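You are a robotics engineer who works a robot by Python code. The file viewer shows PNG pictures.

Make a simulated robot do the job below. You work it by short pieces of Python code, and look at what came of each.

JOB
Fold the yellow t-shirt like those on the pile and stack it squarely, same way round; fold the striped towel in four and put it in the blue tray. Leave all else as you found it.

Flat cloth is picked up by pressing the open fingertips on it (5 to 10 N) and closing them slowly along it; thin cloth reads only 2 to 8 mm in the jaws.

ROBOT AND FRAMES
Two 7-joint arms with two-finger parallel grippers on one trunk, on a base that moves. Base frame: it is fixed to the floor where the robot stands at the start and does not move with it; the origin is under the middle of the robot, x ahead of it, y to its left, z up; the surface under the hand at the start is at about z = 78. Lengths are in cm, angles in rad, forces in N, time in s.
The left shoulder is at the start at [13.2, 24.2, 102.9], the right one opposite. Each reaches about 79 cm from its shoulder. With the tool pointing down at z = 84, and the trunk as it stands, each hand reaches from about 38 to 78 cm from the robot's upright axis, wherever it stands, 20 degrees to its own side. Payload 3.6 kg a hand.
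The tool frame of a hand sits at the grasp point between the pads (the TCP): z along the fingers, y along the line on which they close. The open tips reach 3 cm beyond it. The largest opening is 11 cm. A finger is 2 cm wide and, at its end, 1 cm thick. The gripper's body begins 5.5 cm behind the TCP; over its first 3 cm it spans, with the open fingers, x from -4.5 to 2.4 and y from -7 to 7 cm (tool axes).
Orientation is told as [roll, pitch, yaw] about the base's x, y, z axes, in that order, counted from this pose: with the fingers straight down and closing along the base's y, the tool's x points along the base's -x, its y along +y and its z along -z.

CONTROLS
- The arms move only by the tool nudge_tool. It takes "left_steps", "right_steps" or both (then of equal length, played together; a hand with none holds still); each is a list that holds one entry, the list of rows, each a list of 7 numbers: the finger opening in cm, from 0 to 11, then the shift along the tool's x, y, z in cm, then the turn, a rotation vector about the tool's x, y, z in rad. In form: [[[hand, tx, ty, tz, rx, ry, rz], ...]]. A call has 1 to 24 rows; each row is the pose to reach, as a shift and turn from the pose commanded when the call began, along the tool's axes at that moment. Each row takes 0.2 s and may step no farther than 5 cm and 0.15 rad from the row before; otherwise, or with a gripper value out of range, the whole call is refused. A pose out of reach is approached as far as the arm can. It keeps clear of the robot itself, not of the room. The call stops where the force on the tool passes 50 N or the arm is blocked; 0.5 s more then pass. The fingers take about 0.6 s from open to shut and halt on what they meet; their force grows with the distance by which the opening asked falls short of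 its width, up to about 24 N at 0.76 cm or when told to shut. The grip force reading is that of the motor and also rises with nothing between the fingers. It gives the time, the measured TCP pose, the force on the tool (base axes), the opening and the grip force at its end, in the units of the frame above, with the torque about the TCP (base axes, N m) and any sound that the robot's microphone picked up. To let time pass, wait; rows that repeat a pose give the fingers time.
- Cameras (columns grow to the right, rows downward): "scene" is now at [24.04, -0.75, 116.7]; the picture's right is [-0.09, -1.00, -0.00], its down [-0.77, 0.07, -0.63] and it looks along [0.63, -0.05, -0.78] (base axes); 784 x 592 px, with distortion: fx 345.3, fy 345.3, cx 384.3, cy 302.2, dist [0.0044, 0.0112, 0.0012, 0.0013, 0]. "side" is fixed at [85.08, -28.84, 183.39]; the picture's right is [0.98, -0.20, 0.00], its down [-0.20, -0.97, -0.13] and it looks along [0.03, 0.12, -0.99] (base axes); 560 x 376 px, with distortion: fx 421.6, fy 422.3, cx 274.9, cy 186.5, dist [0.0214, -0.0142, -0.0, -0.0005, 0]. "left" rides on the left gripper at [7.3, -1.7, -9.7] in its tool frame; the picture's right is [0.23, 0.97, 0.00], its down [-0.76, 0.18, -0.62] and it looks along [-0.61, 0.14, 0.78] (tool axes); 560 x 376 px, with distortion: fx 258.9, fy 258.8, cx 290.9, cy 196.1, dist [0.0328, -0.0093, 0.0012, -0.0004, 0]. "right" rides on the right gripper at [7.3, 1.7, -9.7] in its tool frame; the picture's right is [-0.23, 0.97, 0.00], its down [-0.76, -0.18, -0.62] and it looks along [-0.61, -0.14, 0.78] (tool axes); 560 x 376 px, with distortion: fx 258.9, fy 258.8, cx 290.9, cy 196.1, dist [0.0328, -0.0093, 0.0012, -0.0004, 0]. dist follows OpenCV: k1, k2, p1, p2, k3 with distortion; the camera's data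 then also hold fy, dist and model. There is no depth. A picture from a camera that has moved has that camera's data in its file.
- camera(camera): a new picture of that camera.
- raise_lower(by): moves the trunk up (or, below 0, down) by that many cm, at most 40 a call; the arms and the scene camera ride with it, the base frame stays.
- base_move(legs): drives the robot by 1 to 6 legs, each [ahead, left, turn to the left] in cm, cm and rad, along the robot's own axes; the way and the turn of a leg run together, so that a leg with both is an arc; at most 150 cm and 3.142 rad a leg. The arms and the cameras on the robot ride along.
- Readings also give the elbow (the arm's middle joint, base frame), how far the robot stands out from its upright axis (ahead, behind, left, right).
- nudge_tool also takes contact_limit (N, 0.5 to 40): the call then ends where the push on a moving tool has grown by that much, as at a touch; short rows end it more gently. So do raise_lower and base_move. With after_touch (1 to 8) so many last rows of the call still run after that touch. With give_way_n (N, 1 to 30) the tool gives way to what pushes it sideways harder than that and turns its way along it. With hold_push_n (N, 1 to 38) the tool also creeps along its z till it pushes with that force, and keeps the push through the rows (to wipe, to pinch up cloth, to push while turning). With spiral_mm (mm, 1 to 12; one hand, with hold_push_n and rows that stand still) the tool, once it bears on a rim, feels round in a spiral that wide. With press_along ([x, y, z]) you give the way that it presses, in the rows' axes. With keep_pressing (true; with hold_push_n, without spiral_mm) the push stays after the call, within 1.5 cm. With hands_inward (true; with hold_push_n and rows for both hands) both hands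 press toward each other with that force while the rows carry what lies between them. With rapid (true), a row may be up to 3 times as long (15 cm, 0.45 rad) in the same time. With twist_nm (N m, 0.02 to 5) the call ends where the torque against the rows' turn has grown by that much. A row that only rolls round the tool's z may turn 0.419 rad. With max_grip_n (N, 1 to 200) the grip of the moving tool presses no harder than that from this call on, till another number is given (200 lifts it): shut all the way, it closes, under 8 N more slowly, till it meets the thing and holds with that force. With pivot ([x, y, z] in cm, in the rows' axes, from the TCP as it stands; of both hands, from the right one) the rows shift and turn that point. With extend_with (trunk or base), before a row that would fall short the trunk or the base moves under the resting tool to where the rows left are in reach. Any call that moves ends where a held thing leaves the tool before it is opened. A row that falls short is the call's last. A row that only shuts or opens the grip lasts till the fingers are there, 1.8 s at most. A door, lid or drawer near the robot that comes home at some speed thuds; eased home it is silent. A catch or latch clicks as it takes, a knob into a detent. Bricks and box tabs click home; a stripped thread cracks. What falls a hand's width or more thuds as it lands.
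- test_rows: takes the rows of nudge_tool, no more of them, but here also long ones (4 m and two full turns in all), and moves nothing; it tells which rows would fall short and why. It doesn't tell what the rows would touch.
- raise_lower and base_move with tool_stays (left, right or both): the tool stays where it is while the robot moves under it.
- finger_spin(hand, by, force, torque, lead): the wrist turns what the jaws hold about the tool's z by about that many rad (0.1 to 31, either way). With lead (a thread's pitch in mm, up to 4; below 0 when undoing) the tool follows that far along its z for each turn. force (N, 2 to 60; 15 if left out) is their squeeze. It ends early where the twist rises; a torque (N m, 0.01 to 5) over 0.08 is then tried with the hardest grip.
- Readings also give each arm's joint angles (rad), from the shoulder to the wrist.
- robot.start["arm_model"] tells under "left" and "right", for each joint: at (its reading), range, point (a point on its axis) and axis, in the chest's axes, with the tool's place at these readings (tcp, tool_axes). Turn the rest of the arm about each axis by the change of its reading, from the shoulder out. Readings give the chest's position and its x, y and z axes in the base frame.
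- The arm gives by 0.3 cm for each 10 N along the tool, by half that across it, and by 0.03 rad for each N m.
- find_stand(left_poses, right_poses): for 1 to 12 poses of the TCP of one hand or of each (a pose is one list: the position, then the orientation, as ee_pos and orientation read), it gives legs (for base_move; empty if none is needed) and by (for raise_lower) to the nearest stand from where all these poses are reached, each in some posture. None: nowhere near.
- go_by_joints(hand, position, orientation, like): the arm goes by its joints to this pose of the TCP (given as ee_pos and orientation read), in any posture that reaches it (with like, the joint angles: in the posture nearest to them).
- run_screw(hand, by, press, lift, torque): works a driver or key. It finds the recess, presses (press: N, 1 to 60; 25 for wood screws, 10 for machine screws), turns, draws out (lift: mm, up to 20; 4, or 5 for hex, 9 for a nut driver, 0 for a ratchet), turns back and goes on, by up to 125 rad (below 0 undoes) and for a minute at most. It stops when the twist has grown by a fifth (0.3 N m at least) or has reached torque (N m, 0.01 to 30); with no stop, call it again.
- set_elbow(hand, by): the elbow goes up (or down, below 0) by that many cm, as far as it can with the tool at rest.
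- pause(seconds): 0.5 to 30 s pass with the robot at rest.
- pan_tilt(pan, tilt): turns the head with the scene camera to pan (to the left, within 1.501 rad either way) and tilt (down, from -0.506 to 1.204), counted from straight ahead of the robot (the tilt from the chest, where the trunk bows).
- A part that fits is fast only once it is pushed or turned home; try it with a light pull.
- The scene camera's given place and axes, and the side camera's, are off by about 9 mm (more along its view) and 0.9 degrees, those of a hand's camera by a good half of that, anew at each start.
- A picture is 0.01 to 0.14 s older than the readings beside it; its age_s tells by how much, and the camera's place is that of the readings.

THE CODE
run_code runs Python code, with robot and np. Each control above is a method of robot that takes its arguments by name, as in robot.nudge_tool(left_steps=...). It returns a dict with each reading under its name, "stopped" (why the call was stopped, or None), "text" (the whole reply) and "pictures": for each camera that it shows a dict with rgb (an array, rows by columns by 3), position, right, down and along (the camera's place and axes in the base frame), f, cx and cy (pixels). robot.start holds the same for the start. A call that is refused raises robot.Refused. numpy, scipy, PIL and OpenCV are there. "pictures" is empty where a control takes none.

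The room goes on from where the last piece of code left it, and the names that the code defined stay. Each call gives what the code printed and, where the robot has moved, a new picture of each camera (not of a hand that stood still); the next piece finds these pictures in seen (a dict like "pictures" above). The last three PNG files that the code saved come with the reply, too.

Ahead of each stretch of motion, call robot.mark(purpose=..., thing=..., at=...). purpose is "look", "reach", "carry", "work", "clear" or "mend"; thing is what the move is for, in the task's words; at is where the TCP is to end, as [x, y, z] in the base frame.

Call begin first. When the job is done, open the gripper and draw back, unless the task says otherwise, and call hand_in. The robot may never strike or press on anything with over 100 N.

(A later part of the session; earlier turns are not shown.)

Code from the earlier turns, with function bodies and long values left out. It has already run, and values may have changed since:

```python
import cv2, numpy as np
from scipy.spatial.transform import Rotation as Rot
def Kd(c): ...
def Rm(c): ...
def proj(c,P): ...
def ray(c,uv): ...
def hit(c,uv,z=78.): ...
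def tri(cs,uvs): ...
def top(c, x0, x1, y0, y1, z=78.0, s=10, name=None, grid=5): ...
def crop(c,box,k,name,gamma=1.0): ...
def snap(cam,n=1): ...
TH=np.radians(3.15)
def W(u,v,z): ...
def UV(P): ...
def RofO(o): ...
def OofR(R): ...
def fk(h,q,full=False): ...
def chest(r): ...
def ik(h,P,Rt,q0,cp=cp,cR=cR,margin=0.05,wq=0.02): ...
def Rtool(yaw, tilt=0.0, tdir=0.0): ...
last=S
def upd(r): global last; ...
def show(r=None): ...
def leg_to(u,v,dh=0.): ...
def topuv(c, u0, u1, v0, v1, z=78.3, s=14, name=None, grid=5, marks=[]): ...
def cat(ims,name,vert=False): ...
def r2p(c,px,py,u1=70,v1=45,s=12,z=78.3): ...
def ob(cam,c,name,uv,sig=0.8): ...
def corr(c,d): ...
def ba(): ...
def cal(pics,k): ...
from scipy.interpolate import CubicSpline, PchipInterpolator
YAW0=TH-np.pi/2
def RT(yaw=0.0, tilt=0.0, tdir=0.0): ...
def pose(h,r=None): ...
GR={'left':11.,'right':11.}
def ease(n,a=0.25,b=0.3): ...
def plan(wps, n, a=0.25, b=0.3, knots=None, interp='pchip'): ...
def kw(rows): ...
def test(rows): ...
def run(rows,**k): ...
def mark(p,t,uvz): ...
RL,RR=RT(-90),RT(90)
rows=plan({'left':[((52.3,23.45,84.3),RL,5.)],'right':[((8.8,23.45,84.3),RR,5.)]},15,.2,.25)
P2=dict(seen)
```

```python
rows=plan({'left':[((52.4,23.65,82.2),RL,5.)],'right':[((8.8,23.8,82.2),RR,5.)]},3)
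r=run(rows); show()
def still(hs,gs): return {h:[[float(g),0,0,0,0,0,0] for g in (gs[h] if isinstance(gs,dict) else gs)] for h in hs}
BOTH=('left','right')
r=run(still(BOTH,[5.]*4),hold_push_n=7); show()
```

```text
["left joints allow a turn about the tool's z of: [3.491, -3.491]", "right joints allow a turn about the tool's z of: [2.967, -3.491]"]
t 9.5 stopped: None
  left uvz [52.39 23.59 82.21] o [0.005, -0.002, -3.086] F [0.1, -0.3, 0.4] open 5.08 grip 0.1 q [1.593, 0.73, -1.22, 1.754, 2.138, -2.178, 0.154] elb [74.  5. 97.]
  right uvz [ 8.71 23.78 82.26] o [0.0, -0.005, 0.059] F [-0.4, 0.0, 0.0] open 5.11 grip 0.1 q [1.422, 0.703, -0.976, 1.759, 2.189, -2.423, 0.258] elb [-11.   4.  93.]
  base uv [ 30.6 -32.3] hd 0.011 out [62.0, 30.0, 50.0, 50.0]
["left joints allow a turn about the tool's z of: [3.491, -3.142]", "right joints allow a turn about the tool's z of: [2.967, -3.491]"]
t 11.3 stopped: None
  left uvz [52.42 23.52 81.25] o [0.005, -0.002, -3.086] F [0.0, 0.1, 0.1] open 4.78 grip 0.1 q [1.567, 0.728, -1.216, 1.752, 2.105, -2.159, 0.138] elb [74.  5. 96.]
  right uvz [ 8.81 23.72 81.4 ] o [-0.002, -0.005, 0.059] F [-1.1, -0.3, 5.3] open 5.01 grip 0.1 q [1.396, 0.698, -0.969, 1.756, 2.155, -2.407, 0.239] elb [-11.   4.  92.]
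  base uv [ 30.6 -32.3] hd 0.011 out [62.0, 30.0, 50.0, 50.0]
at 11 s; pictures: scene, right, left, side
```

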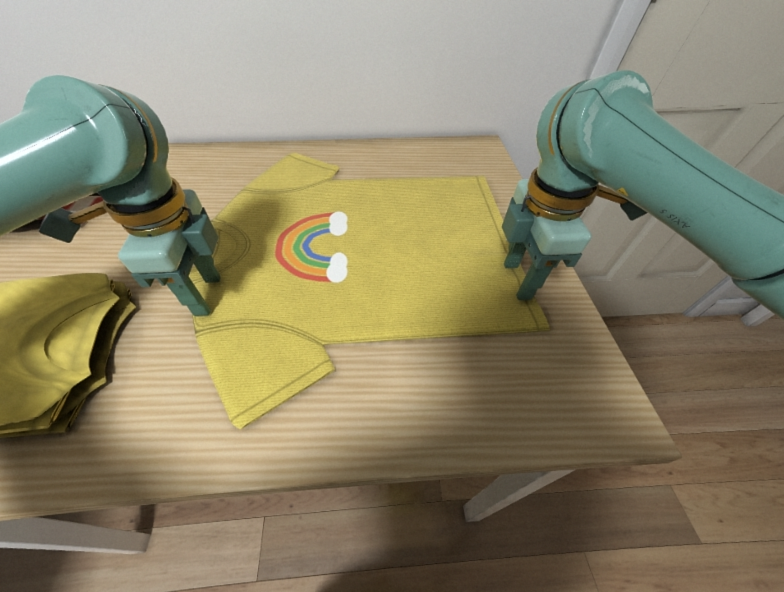

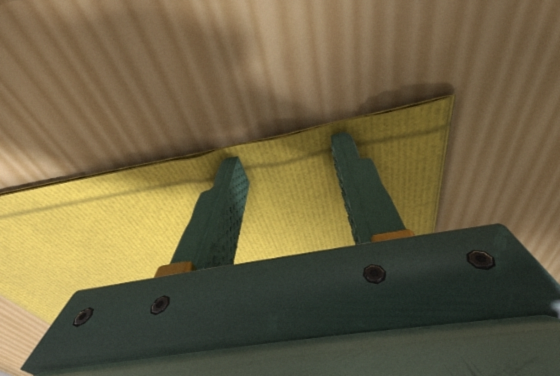

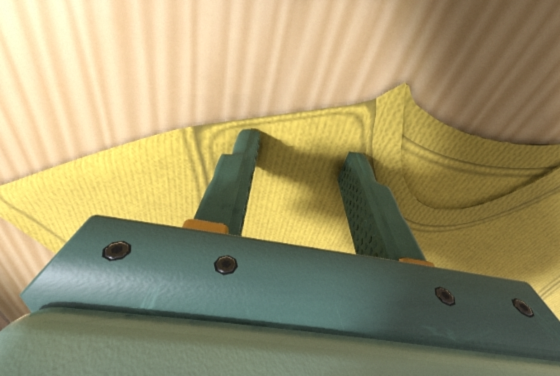

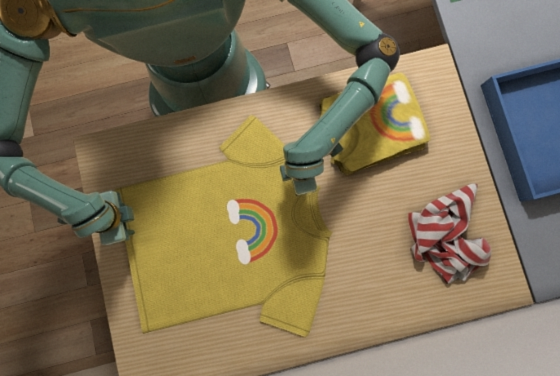

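```python
mark('reach','yellow t-shirt',(52.4,23.6,81.0))
r=run(still(BOTH,[5.]*5+list(np.linspace(4.5,0,10))+[0,0]),hold_push_n=7); show()
crop(r['pictures']['right'] if 'right' in r['pictures'] else robot.camera(camera='right')['pictures']['right'],(180,80,440,270),5,'a.png')
crop(r['pictures']['left'] if 'left' in r['pictures'] else robot.camera(camera='left')['pictures']['left'],(170,70,430,260),5,'b.png')
```

```text
["left joints allow a turn about the tool's z of: [3.491, -3.142]", "right joints allow a turn about the tool's z of: [2.967, -3.491]"]
t 21.6 stopped: None
  left uvz [52.31 23.61 81.01] o [0.007, 0.002, -3.084] F [0.0, 0.5, 7.4] open 0.51 grip 5.3 q [1.564, 0.723, -1.222, 1.745, 2.096, -2.155, 0.136] elb [74.  5. 96.]
  right uvz [ 8.81 23.72 81.4 ] o [-0.002, -0.004, 0.063] F [0.0, -1.3, 6.8] open 0.55 grip 4.4 q [1.398, 0.698, -0.972, 1.756, 2.152, -2.403, 0.232] elb [-11.   4.  92.]
  base uv [ 30.6 -32.3] hd 0.011 out [62.0, 30.0, 50.0, 50.0]
at 22 s; pictures: scene, right, left, side, a.png, b.png
```

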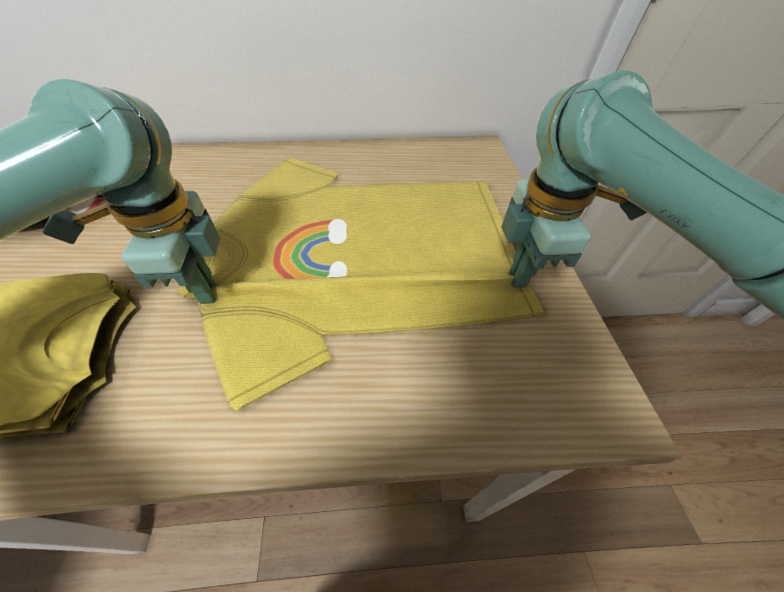

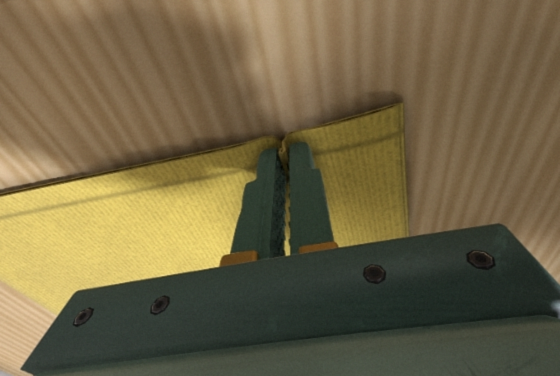

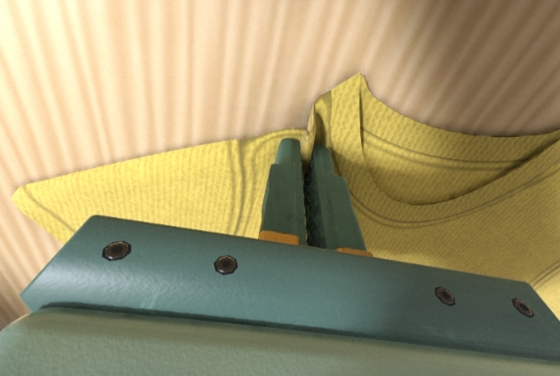

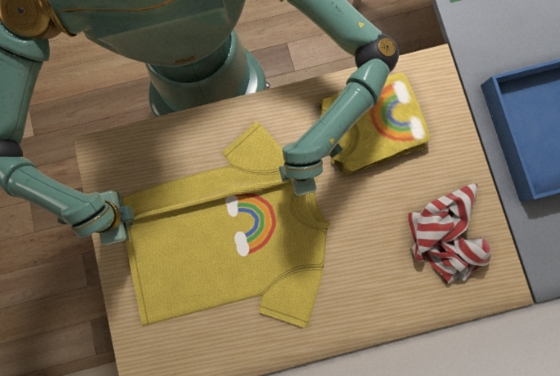

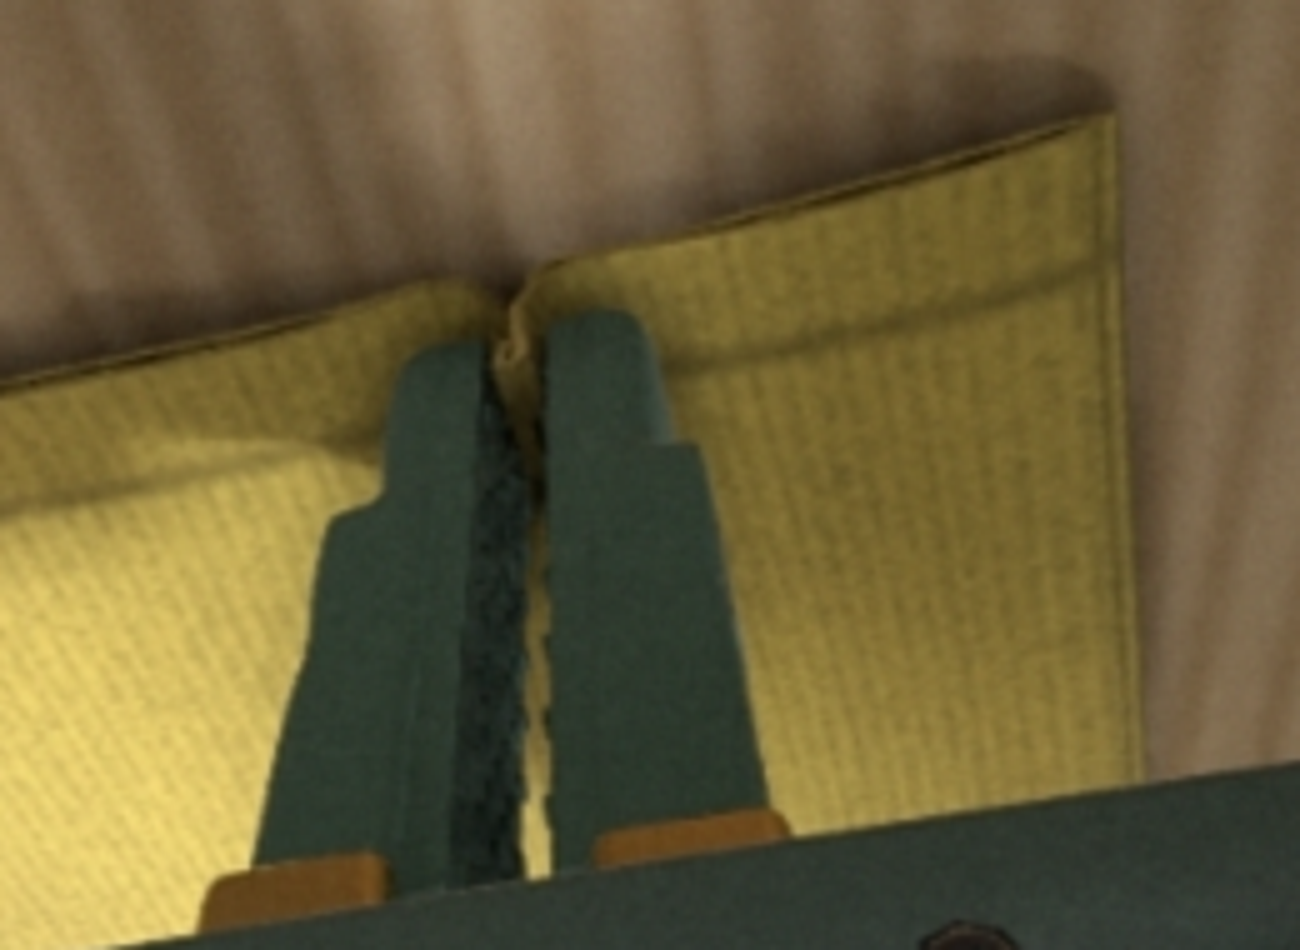

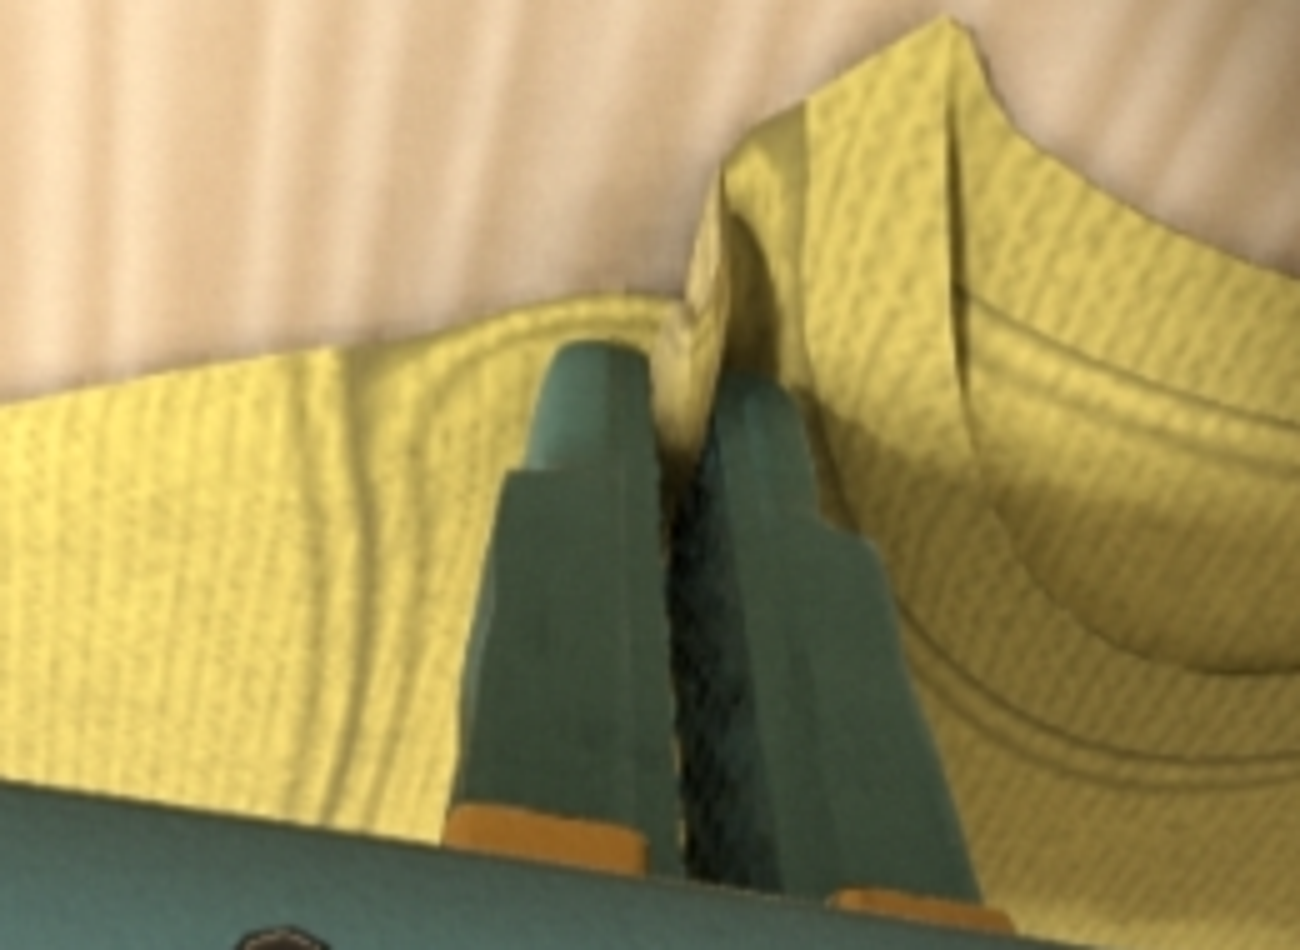

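```python
uL,uR=52.45,8.65
def two(v,z,t=0.,g=None,du=0.): return ((uL+du,v,z),RT(-90,t,0),g),((uR-du,v,z),RT(90,t,0),g)
def mk(lst): return {'left':[a for a,b in lst],'right':[b for a,b in lst]}
for t in (0,15,30):
    print(t)
    rows=plan(mk([two(22,90,0),two(12,108,t*.6),two(2.5-t*0.06,118.5,t),two(20,104,t*.5),two(39.5,82.3,0)]),24,.1,.1)
    test(rows)
```

```text
0
STEP TOO BIG left 5.7 0.004
STEP TOO BIG right 5.7 0.005
left hand would fall short: row 8, 9, 10, 11, 12, 13, 14, 15, 16 (row 8: joint 5 at its end (1 is at the shoulder); short by 4.5 cm and 0.017 rad; another posture of the arm reaches the last pose; with extend_with the robot looks for a place from which the rows are in reach)
right hand would fall short: row 7, 8, 9, 10, 11, 12, 13, 14, 15, 16 (row 7: joint 5 at its end (1 is at the shoulder); short by 0.3 cm and 0.0 rad; another posture of the arm reaches the last pose; with extend_with the robot looks for a place from which the rows are in reach)
15
STEP TOO BIG left 5.77 0.043
STEP TOO BIG right 5.77 0.043
left hand would fall short: row 9, 10, 11, 12, 13, 14 (row 9: joint 1, 5 at its end (1 is at the shoulder); short by 5.1 cm and 0.035 rad; another posture of the arm reaches the last pose; with extend_with the robot looks for a place from which the rows are in reach)
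right hand would fall short: row 9, 10, 11, 12, 13, 14 (row 9: joint 1, 5 at its end (1 is at the shoulder); short by 5.3 cm and 0.035 rad; another posture of the arm reaches the last pose; with extend_with the robot looks for a place from which the rows are in reach)
30
STEP TOO BIG left 5.85 0.087
STEP TOO BIG right 5.85 0.087
left hand would fall short: row 10, 11, 12, 13 (row 10: joint 1, 5 at its end (1 is at the shoulder); short by 5.0 cm and 0.07 rad; another posture of the arm reaches the last pose; with extend_with the robot looks for a place from which the rows are in reach)
right hand would fall short: row 10, 11, 12, 13 (row 10: joint 1, 5 at its end (1 is at the shoulder); short by 5.5 cm and 0.07 rad; another posture of the arm reaches the last pose; with extend_with the robot looks for a place from which the rows are in reach)
at 22 s; pictures: scene, side
```

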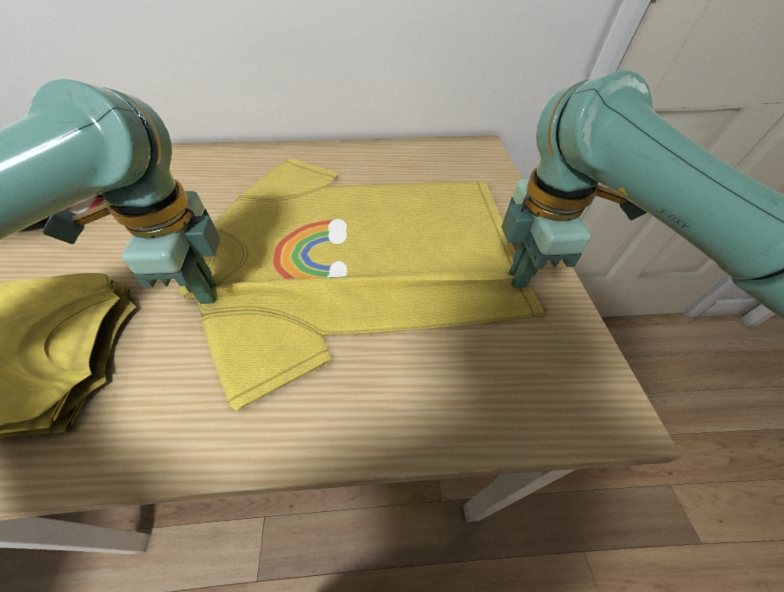

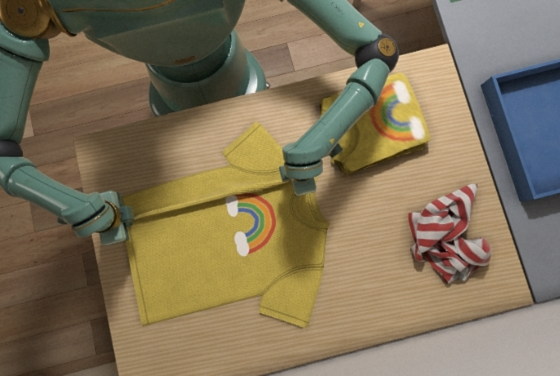

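```python
for t,vt in ((45,2.5),(55,2.5),(65,2.5),(45,5),(55,5),(40,7)):
    print(t,vt)
    tr=np.radians(t); v=vt-3*np.sin(tr)-0.5; z=78.2+36.3+3*np.cos(tr)
    rows=plan(mk([two(22,90,t*.2),two(13,106,t*.7),two(v,z,t)]),16,.2,.2)
    test(rows)
```

```text
45 2.5
left hand would fall short: row 15, 16 (row 15: joint 1, 5 at its end (1 is at the shoulder); short by 0.7 cm and 0.0 rad; another posture of the arm reaches the last pose; with extend_with the robot looks for a place from which the rows are in reach)
right hand would fall short: row 15, 16 (row 15: joint 1, 5 at its end (1 is at the shoulder); short by 1.3 cm and 0.017 rad; another posture of the arm reaches the last pose; with extend_with the robot looks for a place from which the rows are in reach)
55 2.5
every row is in reach
65 2.5
left hand would fall short: row 11, 12, 13, 14, 15, 16 (row 11: joint 4 at its end (1 is at the shoulder); short by 2.1 cm and 0.052 rad; the last pose is in reach with the trunk moved by -5.0 cm; with extend_with the robot looks for a place from which the rows are in reach)
right hand would fall short: row 11, 12, 13, 14, 15, 16 (row 11: joint 4 at its end (1 is at the shoulder); short by 3.1 cm and 0.07 rad; the last pose is in reach with the trunk moved by -5.0 cm; with extend_with the robot looks for a place from which the rows are in reach)
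45 5
every row is in reach
55 5
every row is in reach
40 7
every row is in reach
at 22 s; pictures: scene, side
```

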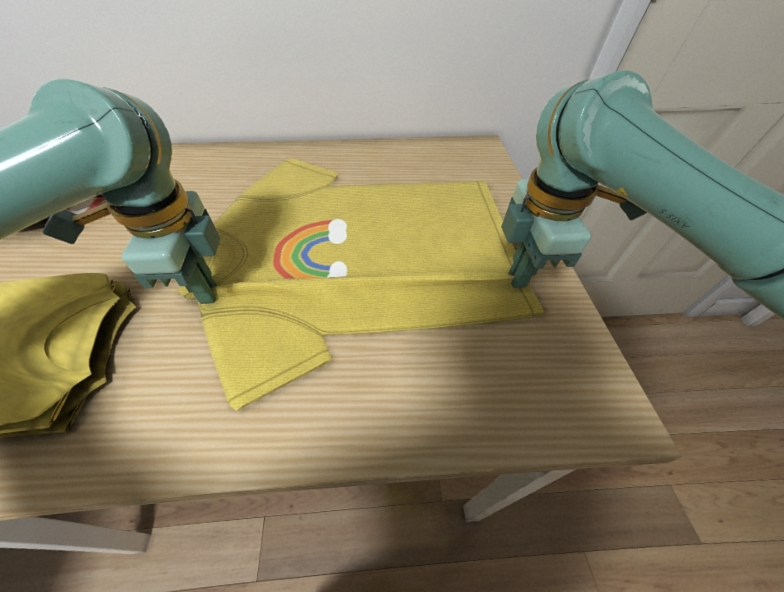

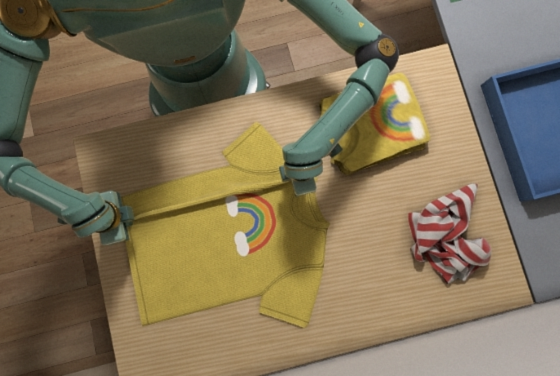

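```python
t,vt=52,3.0; tr=np.radians(t); v=vt-3*np.sin(tr)-0.5; z=78.2+36.5+3*np.cos(tr)
rows=plan(mk([two(22,90,t*.2),two(13,106,t*.7),two(v,z,t)]),18,.25,.35)
if 'every' in test(rows):
    mark('work','yellow t-shirt',(uL,v,z))
    r=run(rows); show()
```

```text
every row is in reach
["left joints allow a turn about the tool's z of: [3.665, -2.269]", "right joints allow a turn about the tool's z of: [2.094, -3.665]"]
t 25.5 stopped: None
  left uvz [ 52.61   0.2  116.31] o [0.9, -0.003, -3.091] F [0.1, -0.5, -0.8] open 0.46 grip 4.8 q [2.901, 1.0, -1.154, 2.457, 2.859, -2.304, 0.799] elb [ 80. -10. 120.]
  right uvz [  8.77   0.33 116.22] o [-0.902, 0.004, 0.054] F [0.4, 0.7, 0.1] open 0.48 grip 2.2 q [2.958, 1.037, -1.21, 2.464, 2.861, -2.292, 0.764] elb [-19. -11. 119.]
  base uv [ 30.6 -32.3] hd 0.011 out [36.0, 30.0, 56.0, 56.0]
at 26 s; pictures: scene, right, left, side
```

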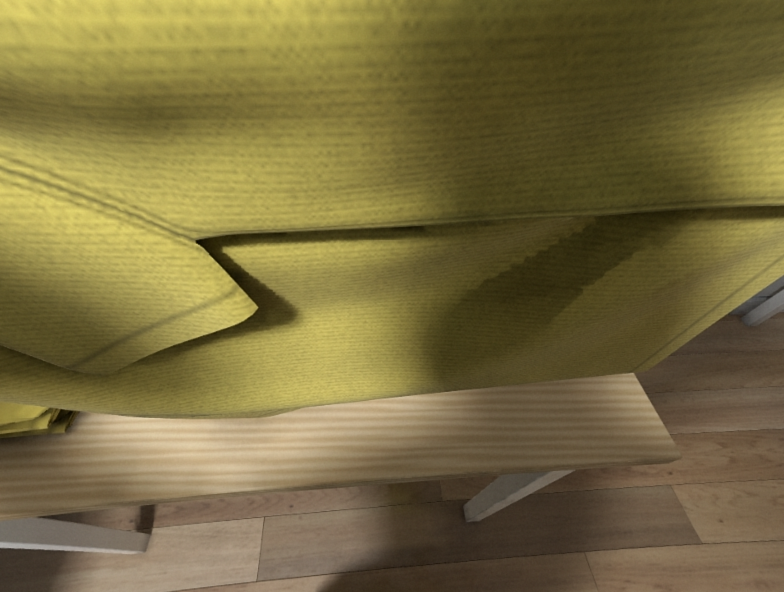

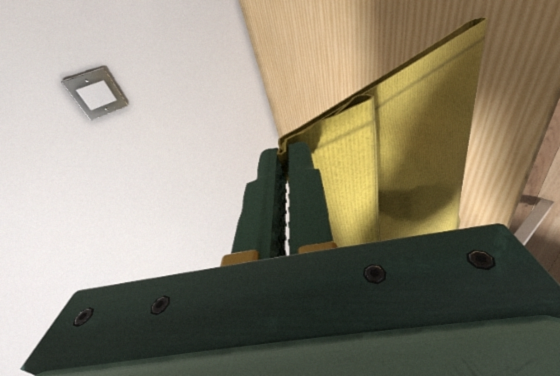

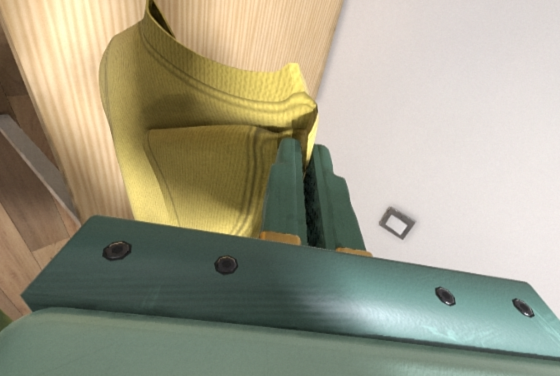

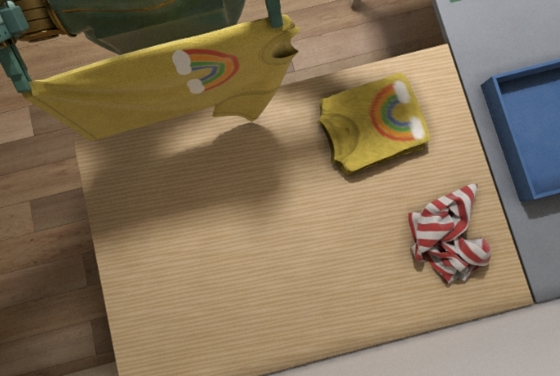

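```python
P3=dict(seen)
crop(P3['side'],(170,0,340,160),8,'a.png',0.8)
crop(P3['left'],(80,0,340,240),5,'b.png',0.8)
sd3=cal(P3,'side')
for z in(78.3,80,82,84): print(z,UV(hit(sd3,[(253,121),(213,115)],z)).round(1).tolist())
print(tri([sd3,cal(P3,'right'),cal(P3,'scene')],[(97,140),(484,18),(634,373)]))
print(UV(tri([sd3,cal(P3,'right'),cal(P3,'scene')],[(97,140),(484,18),(634,373)])[0]))
```

```text
78.3 [[44.7, 6.4, 78.3], [35.0, 2.4, 78.3]]
80 [[44.7, 6.9, 80.0], [35.2, 2.9, 80.0]]
82 [[44.6, 7.5, 82.0], [35.3, 3.6, 82.0]]
84 [[44.6, 8.2, 84.0], [35.5, 4.3, 84.0]]
(array([47.77009427,  3.17594186, 87.98559118]), [0.5611923541098385, 0.18602360555634262, 0.6633827327018471])
[[ 7.83128341  4.56128022 87.98559118]]
at 26 s; pictures: a.png, b.png
```

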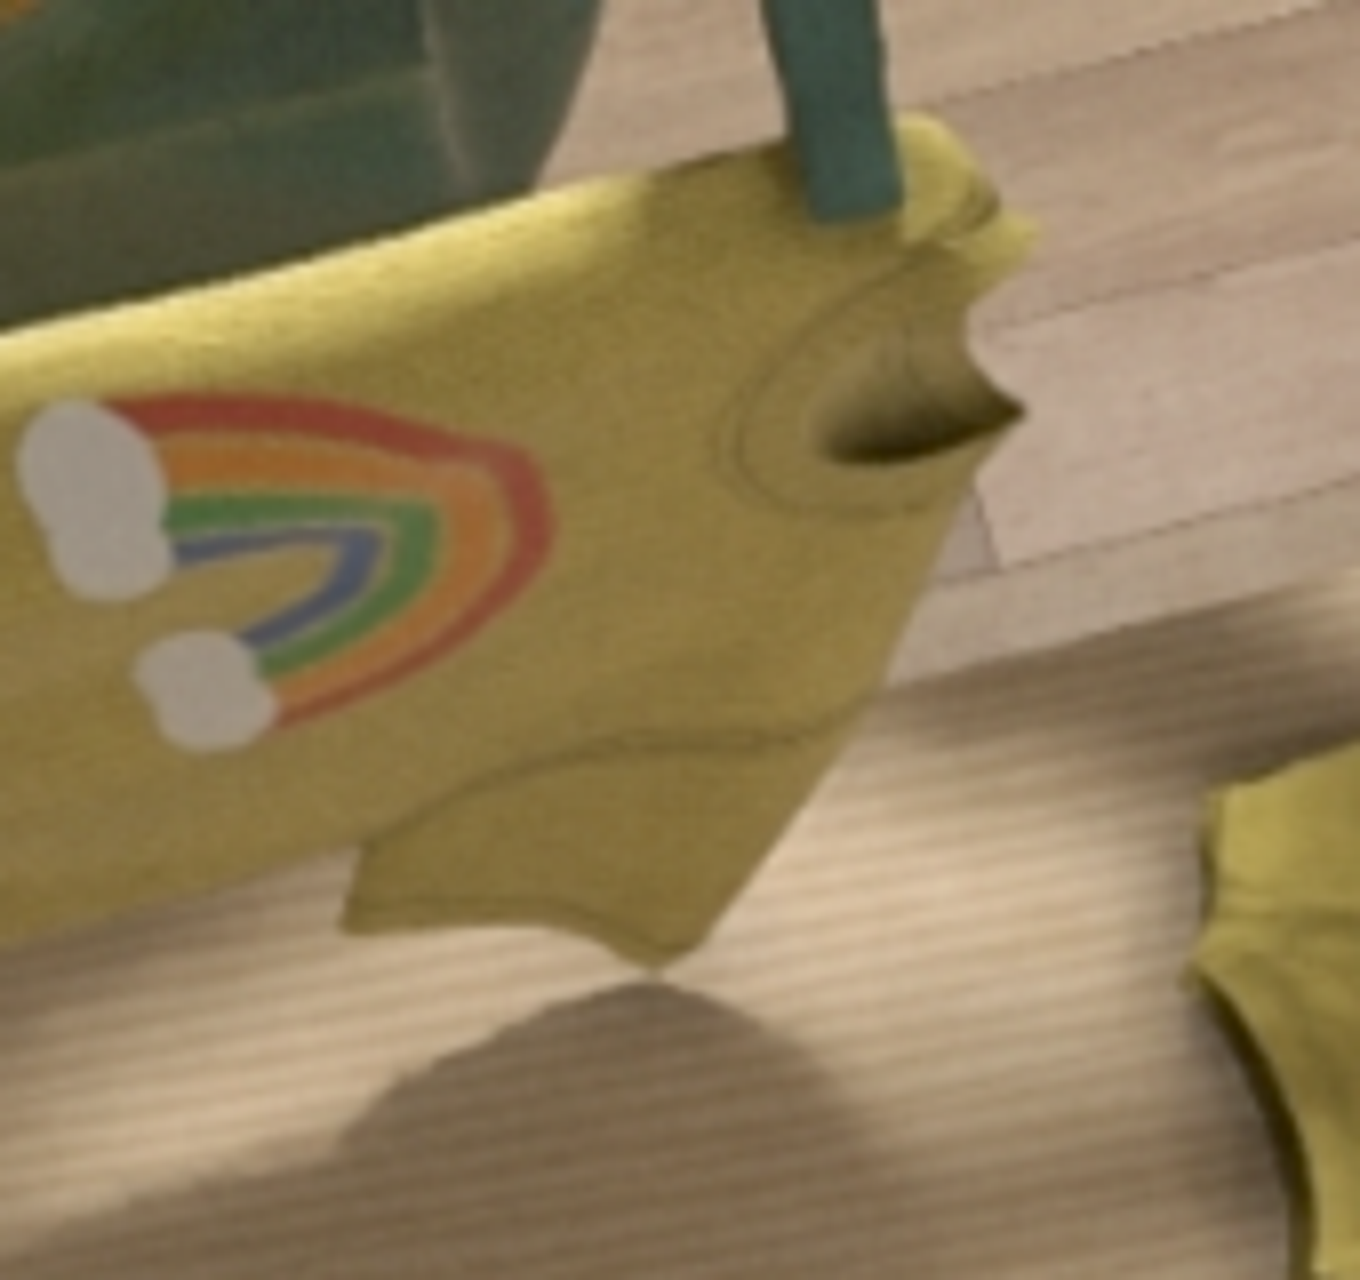

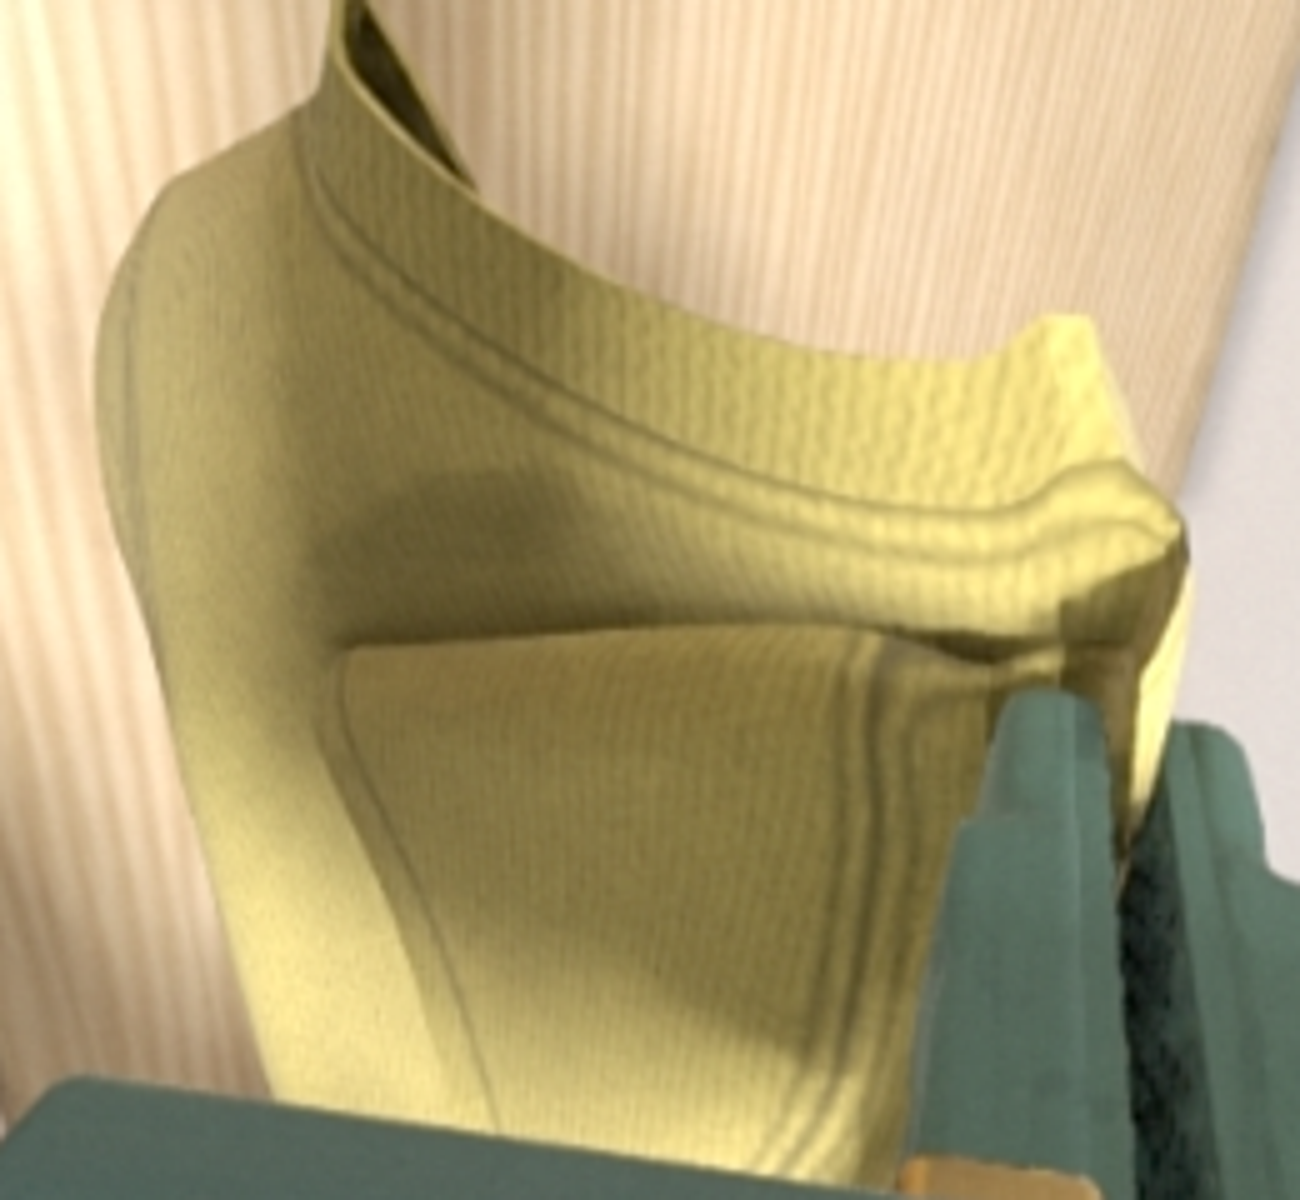

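```python
def tip2(vt,zt,t,g=None):
    tr=np.radians(t); return two(vt-3*np.sin(tr),zt+3*np.cos(tr),t,g)
uL,uR=52.6,8.75
for te in(4,8):
    lay=plan(mk([tip2(2.7,116.8,55),tip2(4.2,114.4,51),tip2(14.8,104.2,36),tip2(28,94.3,20),tip2(37.5,85.6,te+3),tip2(42.3,79.7,te)]),24,.12,.25,knots=[0,.08,.17,.40,.66,.87,1])
    test(lay)
```

```text
every row is in reach
every row is in reach
at 28 s; pictures: scene, side
```

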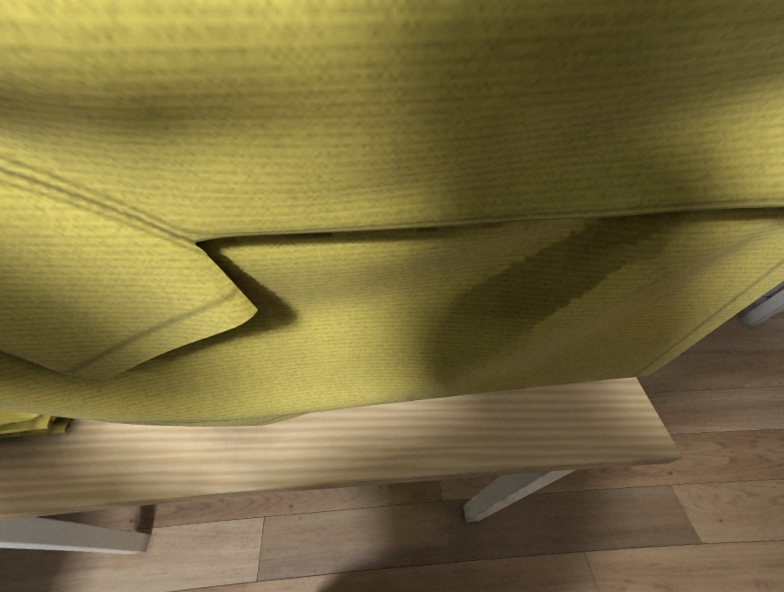

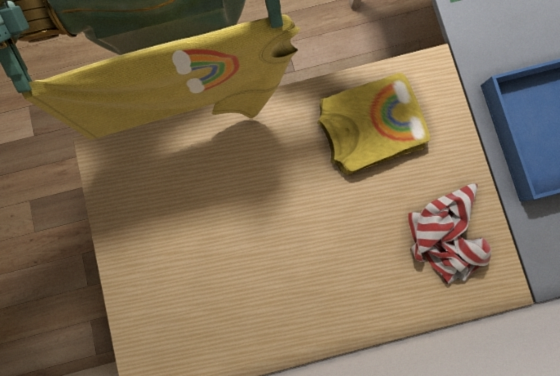

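```python
te=4
lay=plan(mk([tip2(2.7,116.5,55),tip2(4.4,114.4,51),tip2(14.8,104.2,36),tip2(28,94.3,20),tip2(37.5,85.6,te+3),tip2(42.3,79.7,te)]),24,.12,.25,knots=[0,.08,.17,.40,.66,.87,1])
mark('work','yellow t-shirt',(uL,42.1,82.7))
r=run(lay); show()
```

```text
["left joints allow a turn about the tool's z of: [2.269, -3.84]", "right joints allow a turn about the tool's z of: [3.665, -2.269]"]
t 33.1 stopped: None
  left uvz [52.77 42.29 82.89] o [0.073, 0.001, -3.084] F [-0.2, 0.1, -0.2] open 0.46 grip 4.2 q [1.826, 0.075, -1.19, 0.276, 1.768, -1.862, -0.801] elb [ 55.  12. 102.]
  right uvz [ 8.71 42.12 82.79] o [-0.075, -0.004, 0.052] F [0.1, 0.4, -0.3] open 0.48 grip 2.5 q [1.792, 0.194, -1.211, 0.48, 1.819, -1.902, -0.693] elb [  4.  12. 101.]
  base uv [ 30.6 -32.3] hd 0.011 out [80.0, 30.0, 31.0, 34.0]
at 33 s; pictures: scene, right, left, side
```

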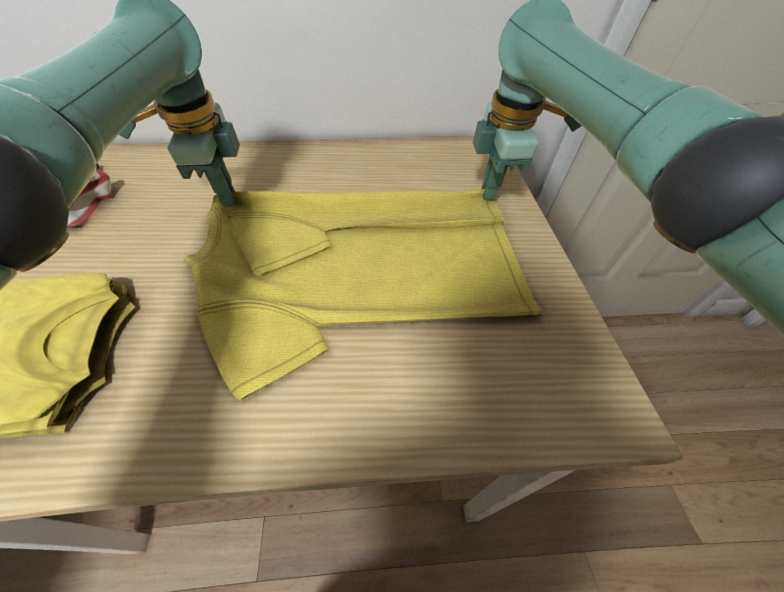

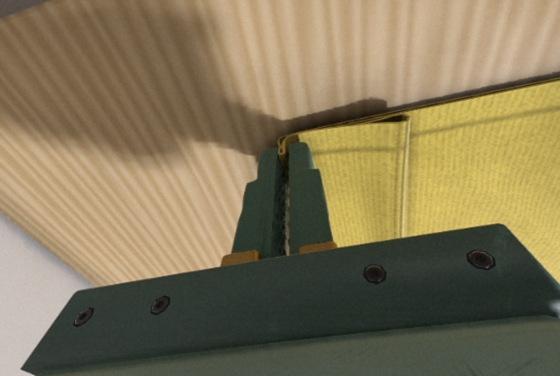

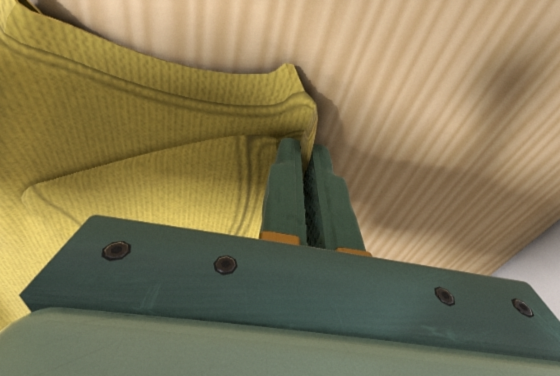

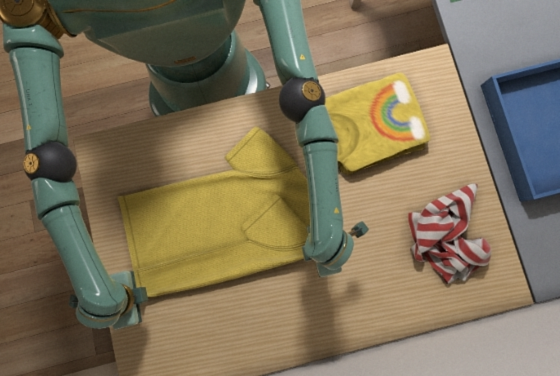

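```python
P4=dict(seen)
def both(P,u0,u1,v0,v1,z=78.7,s=14,name='a.png',marks=[]):
    cat([topuv(cal(P,k),u0,u1,v0,v1,z=z,s=s,marks=marks) for k in('side','scene')],name)
both(P4,0,62,0,50)
crop(P4['scene'],(170,175,560,415),4,'b.png')
```

```text
at 33 s; pictures: a.png, b.png
```

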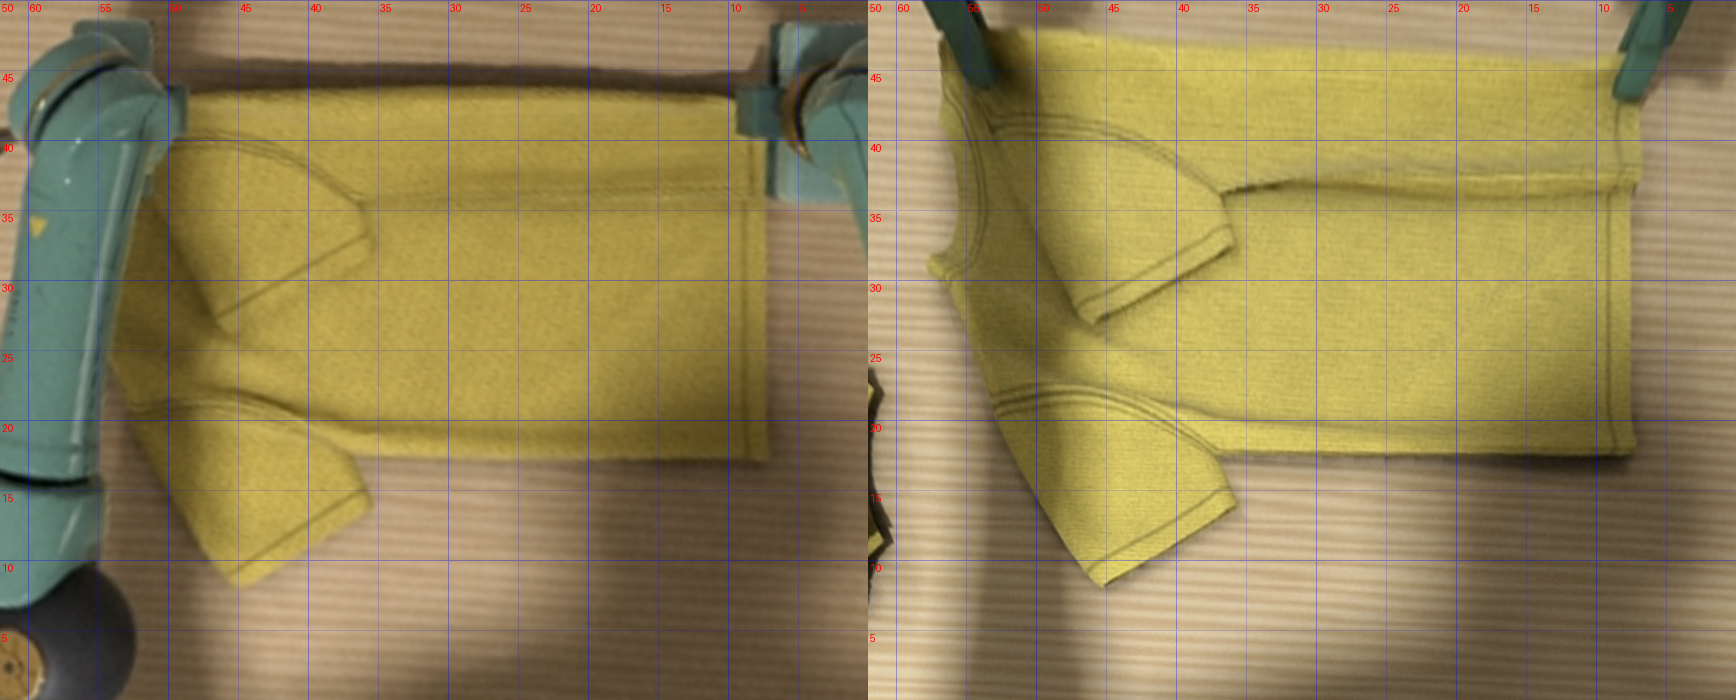

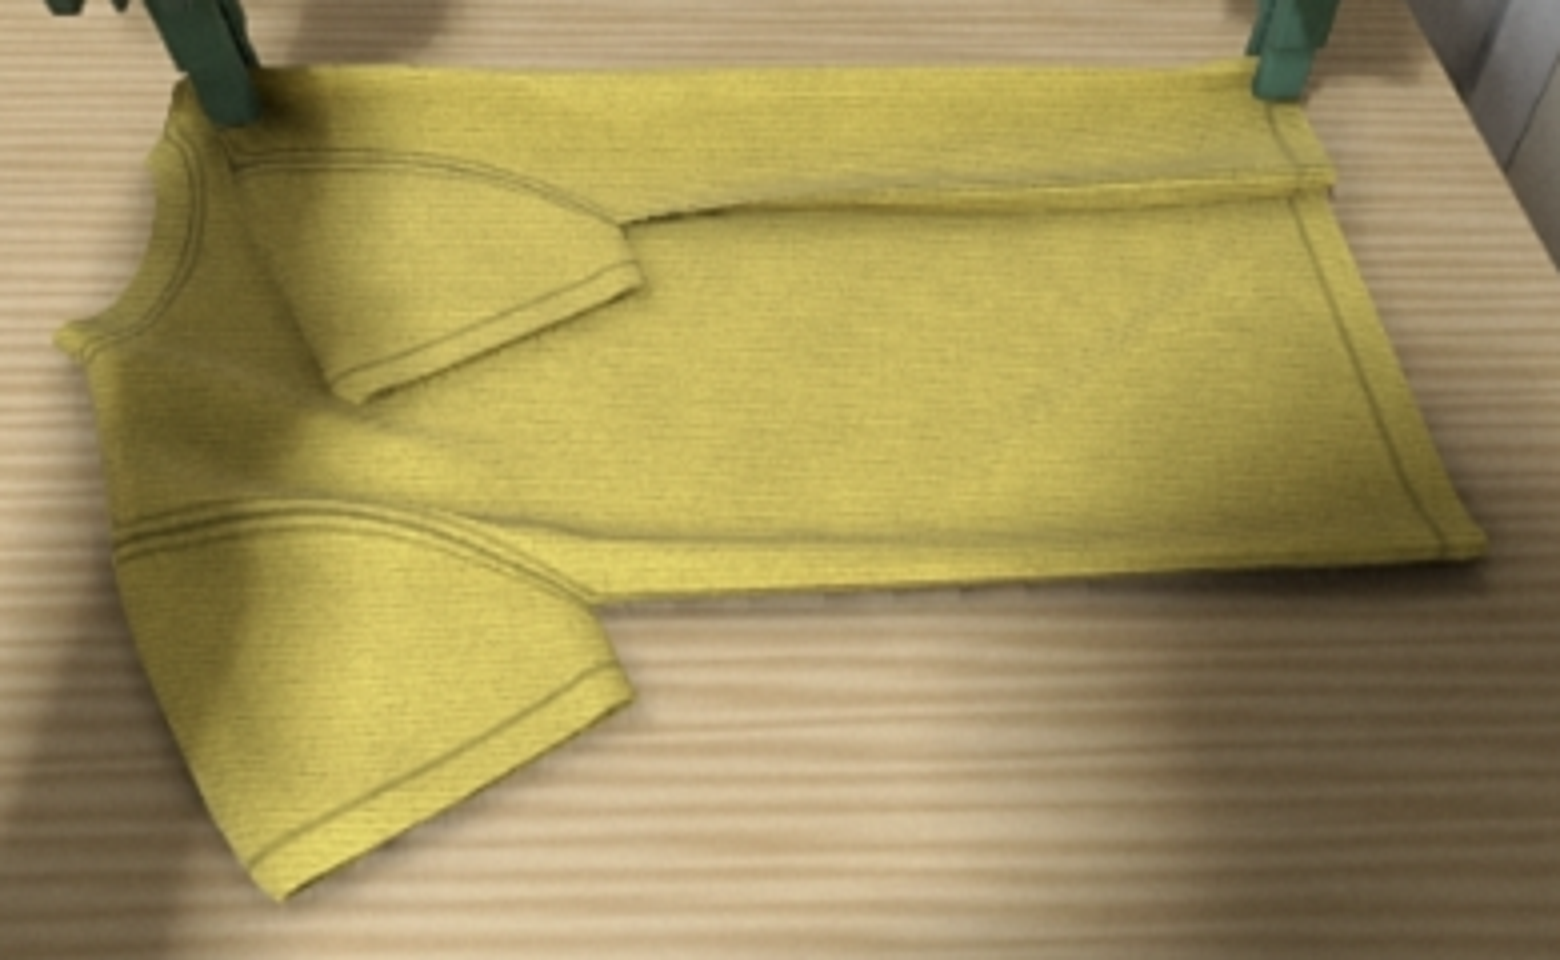

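```python
mark('clear','yellow t-shirt',(52.6,41,87))
rows={h:[[2.2,0,0,0,0,0,0],[3.8,0,0,-0.3,0,0,0]] for h in BOTH}
r=run(rows)
mark('reach','yellow t-shirt',(44.2,12.3,84))
rows=plan({'left':[((52.5,41.3,87),RL,3.8),((49,29,89.5),RL,3.8),((44.2,12.3,84),RL,3.8)],'right':[((8.75,41.3,87),RR,3.8),((9,32,89),RR,3.8),((9.3,19.3,84),RR,3.8)]},13,.25,.3,knots=[0,.17,.52,1])
if 'every' in test(rows): r=run(rows); show()
```

```text
["left joints allow a turn about the tool's z of: [2.269, -3.665]", "right joints allow a turn about the tool's z of: [3.665, -2.269]"]
left hand would fall short: row 2, 3 (row 2: the arm is stretched; short by 1.4 cm and 0.035 rad; another posture of the arm reaches the last pose; with extend_with the robot looks for a place from which the rows are in reach)
at 34 s; pictures: scene, right, left, side
```

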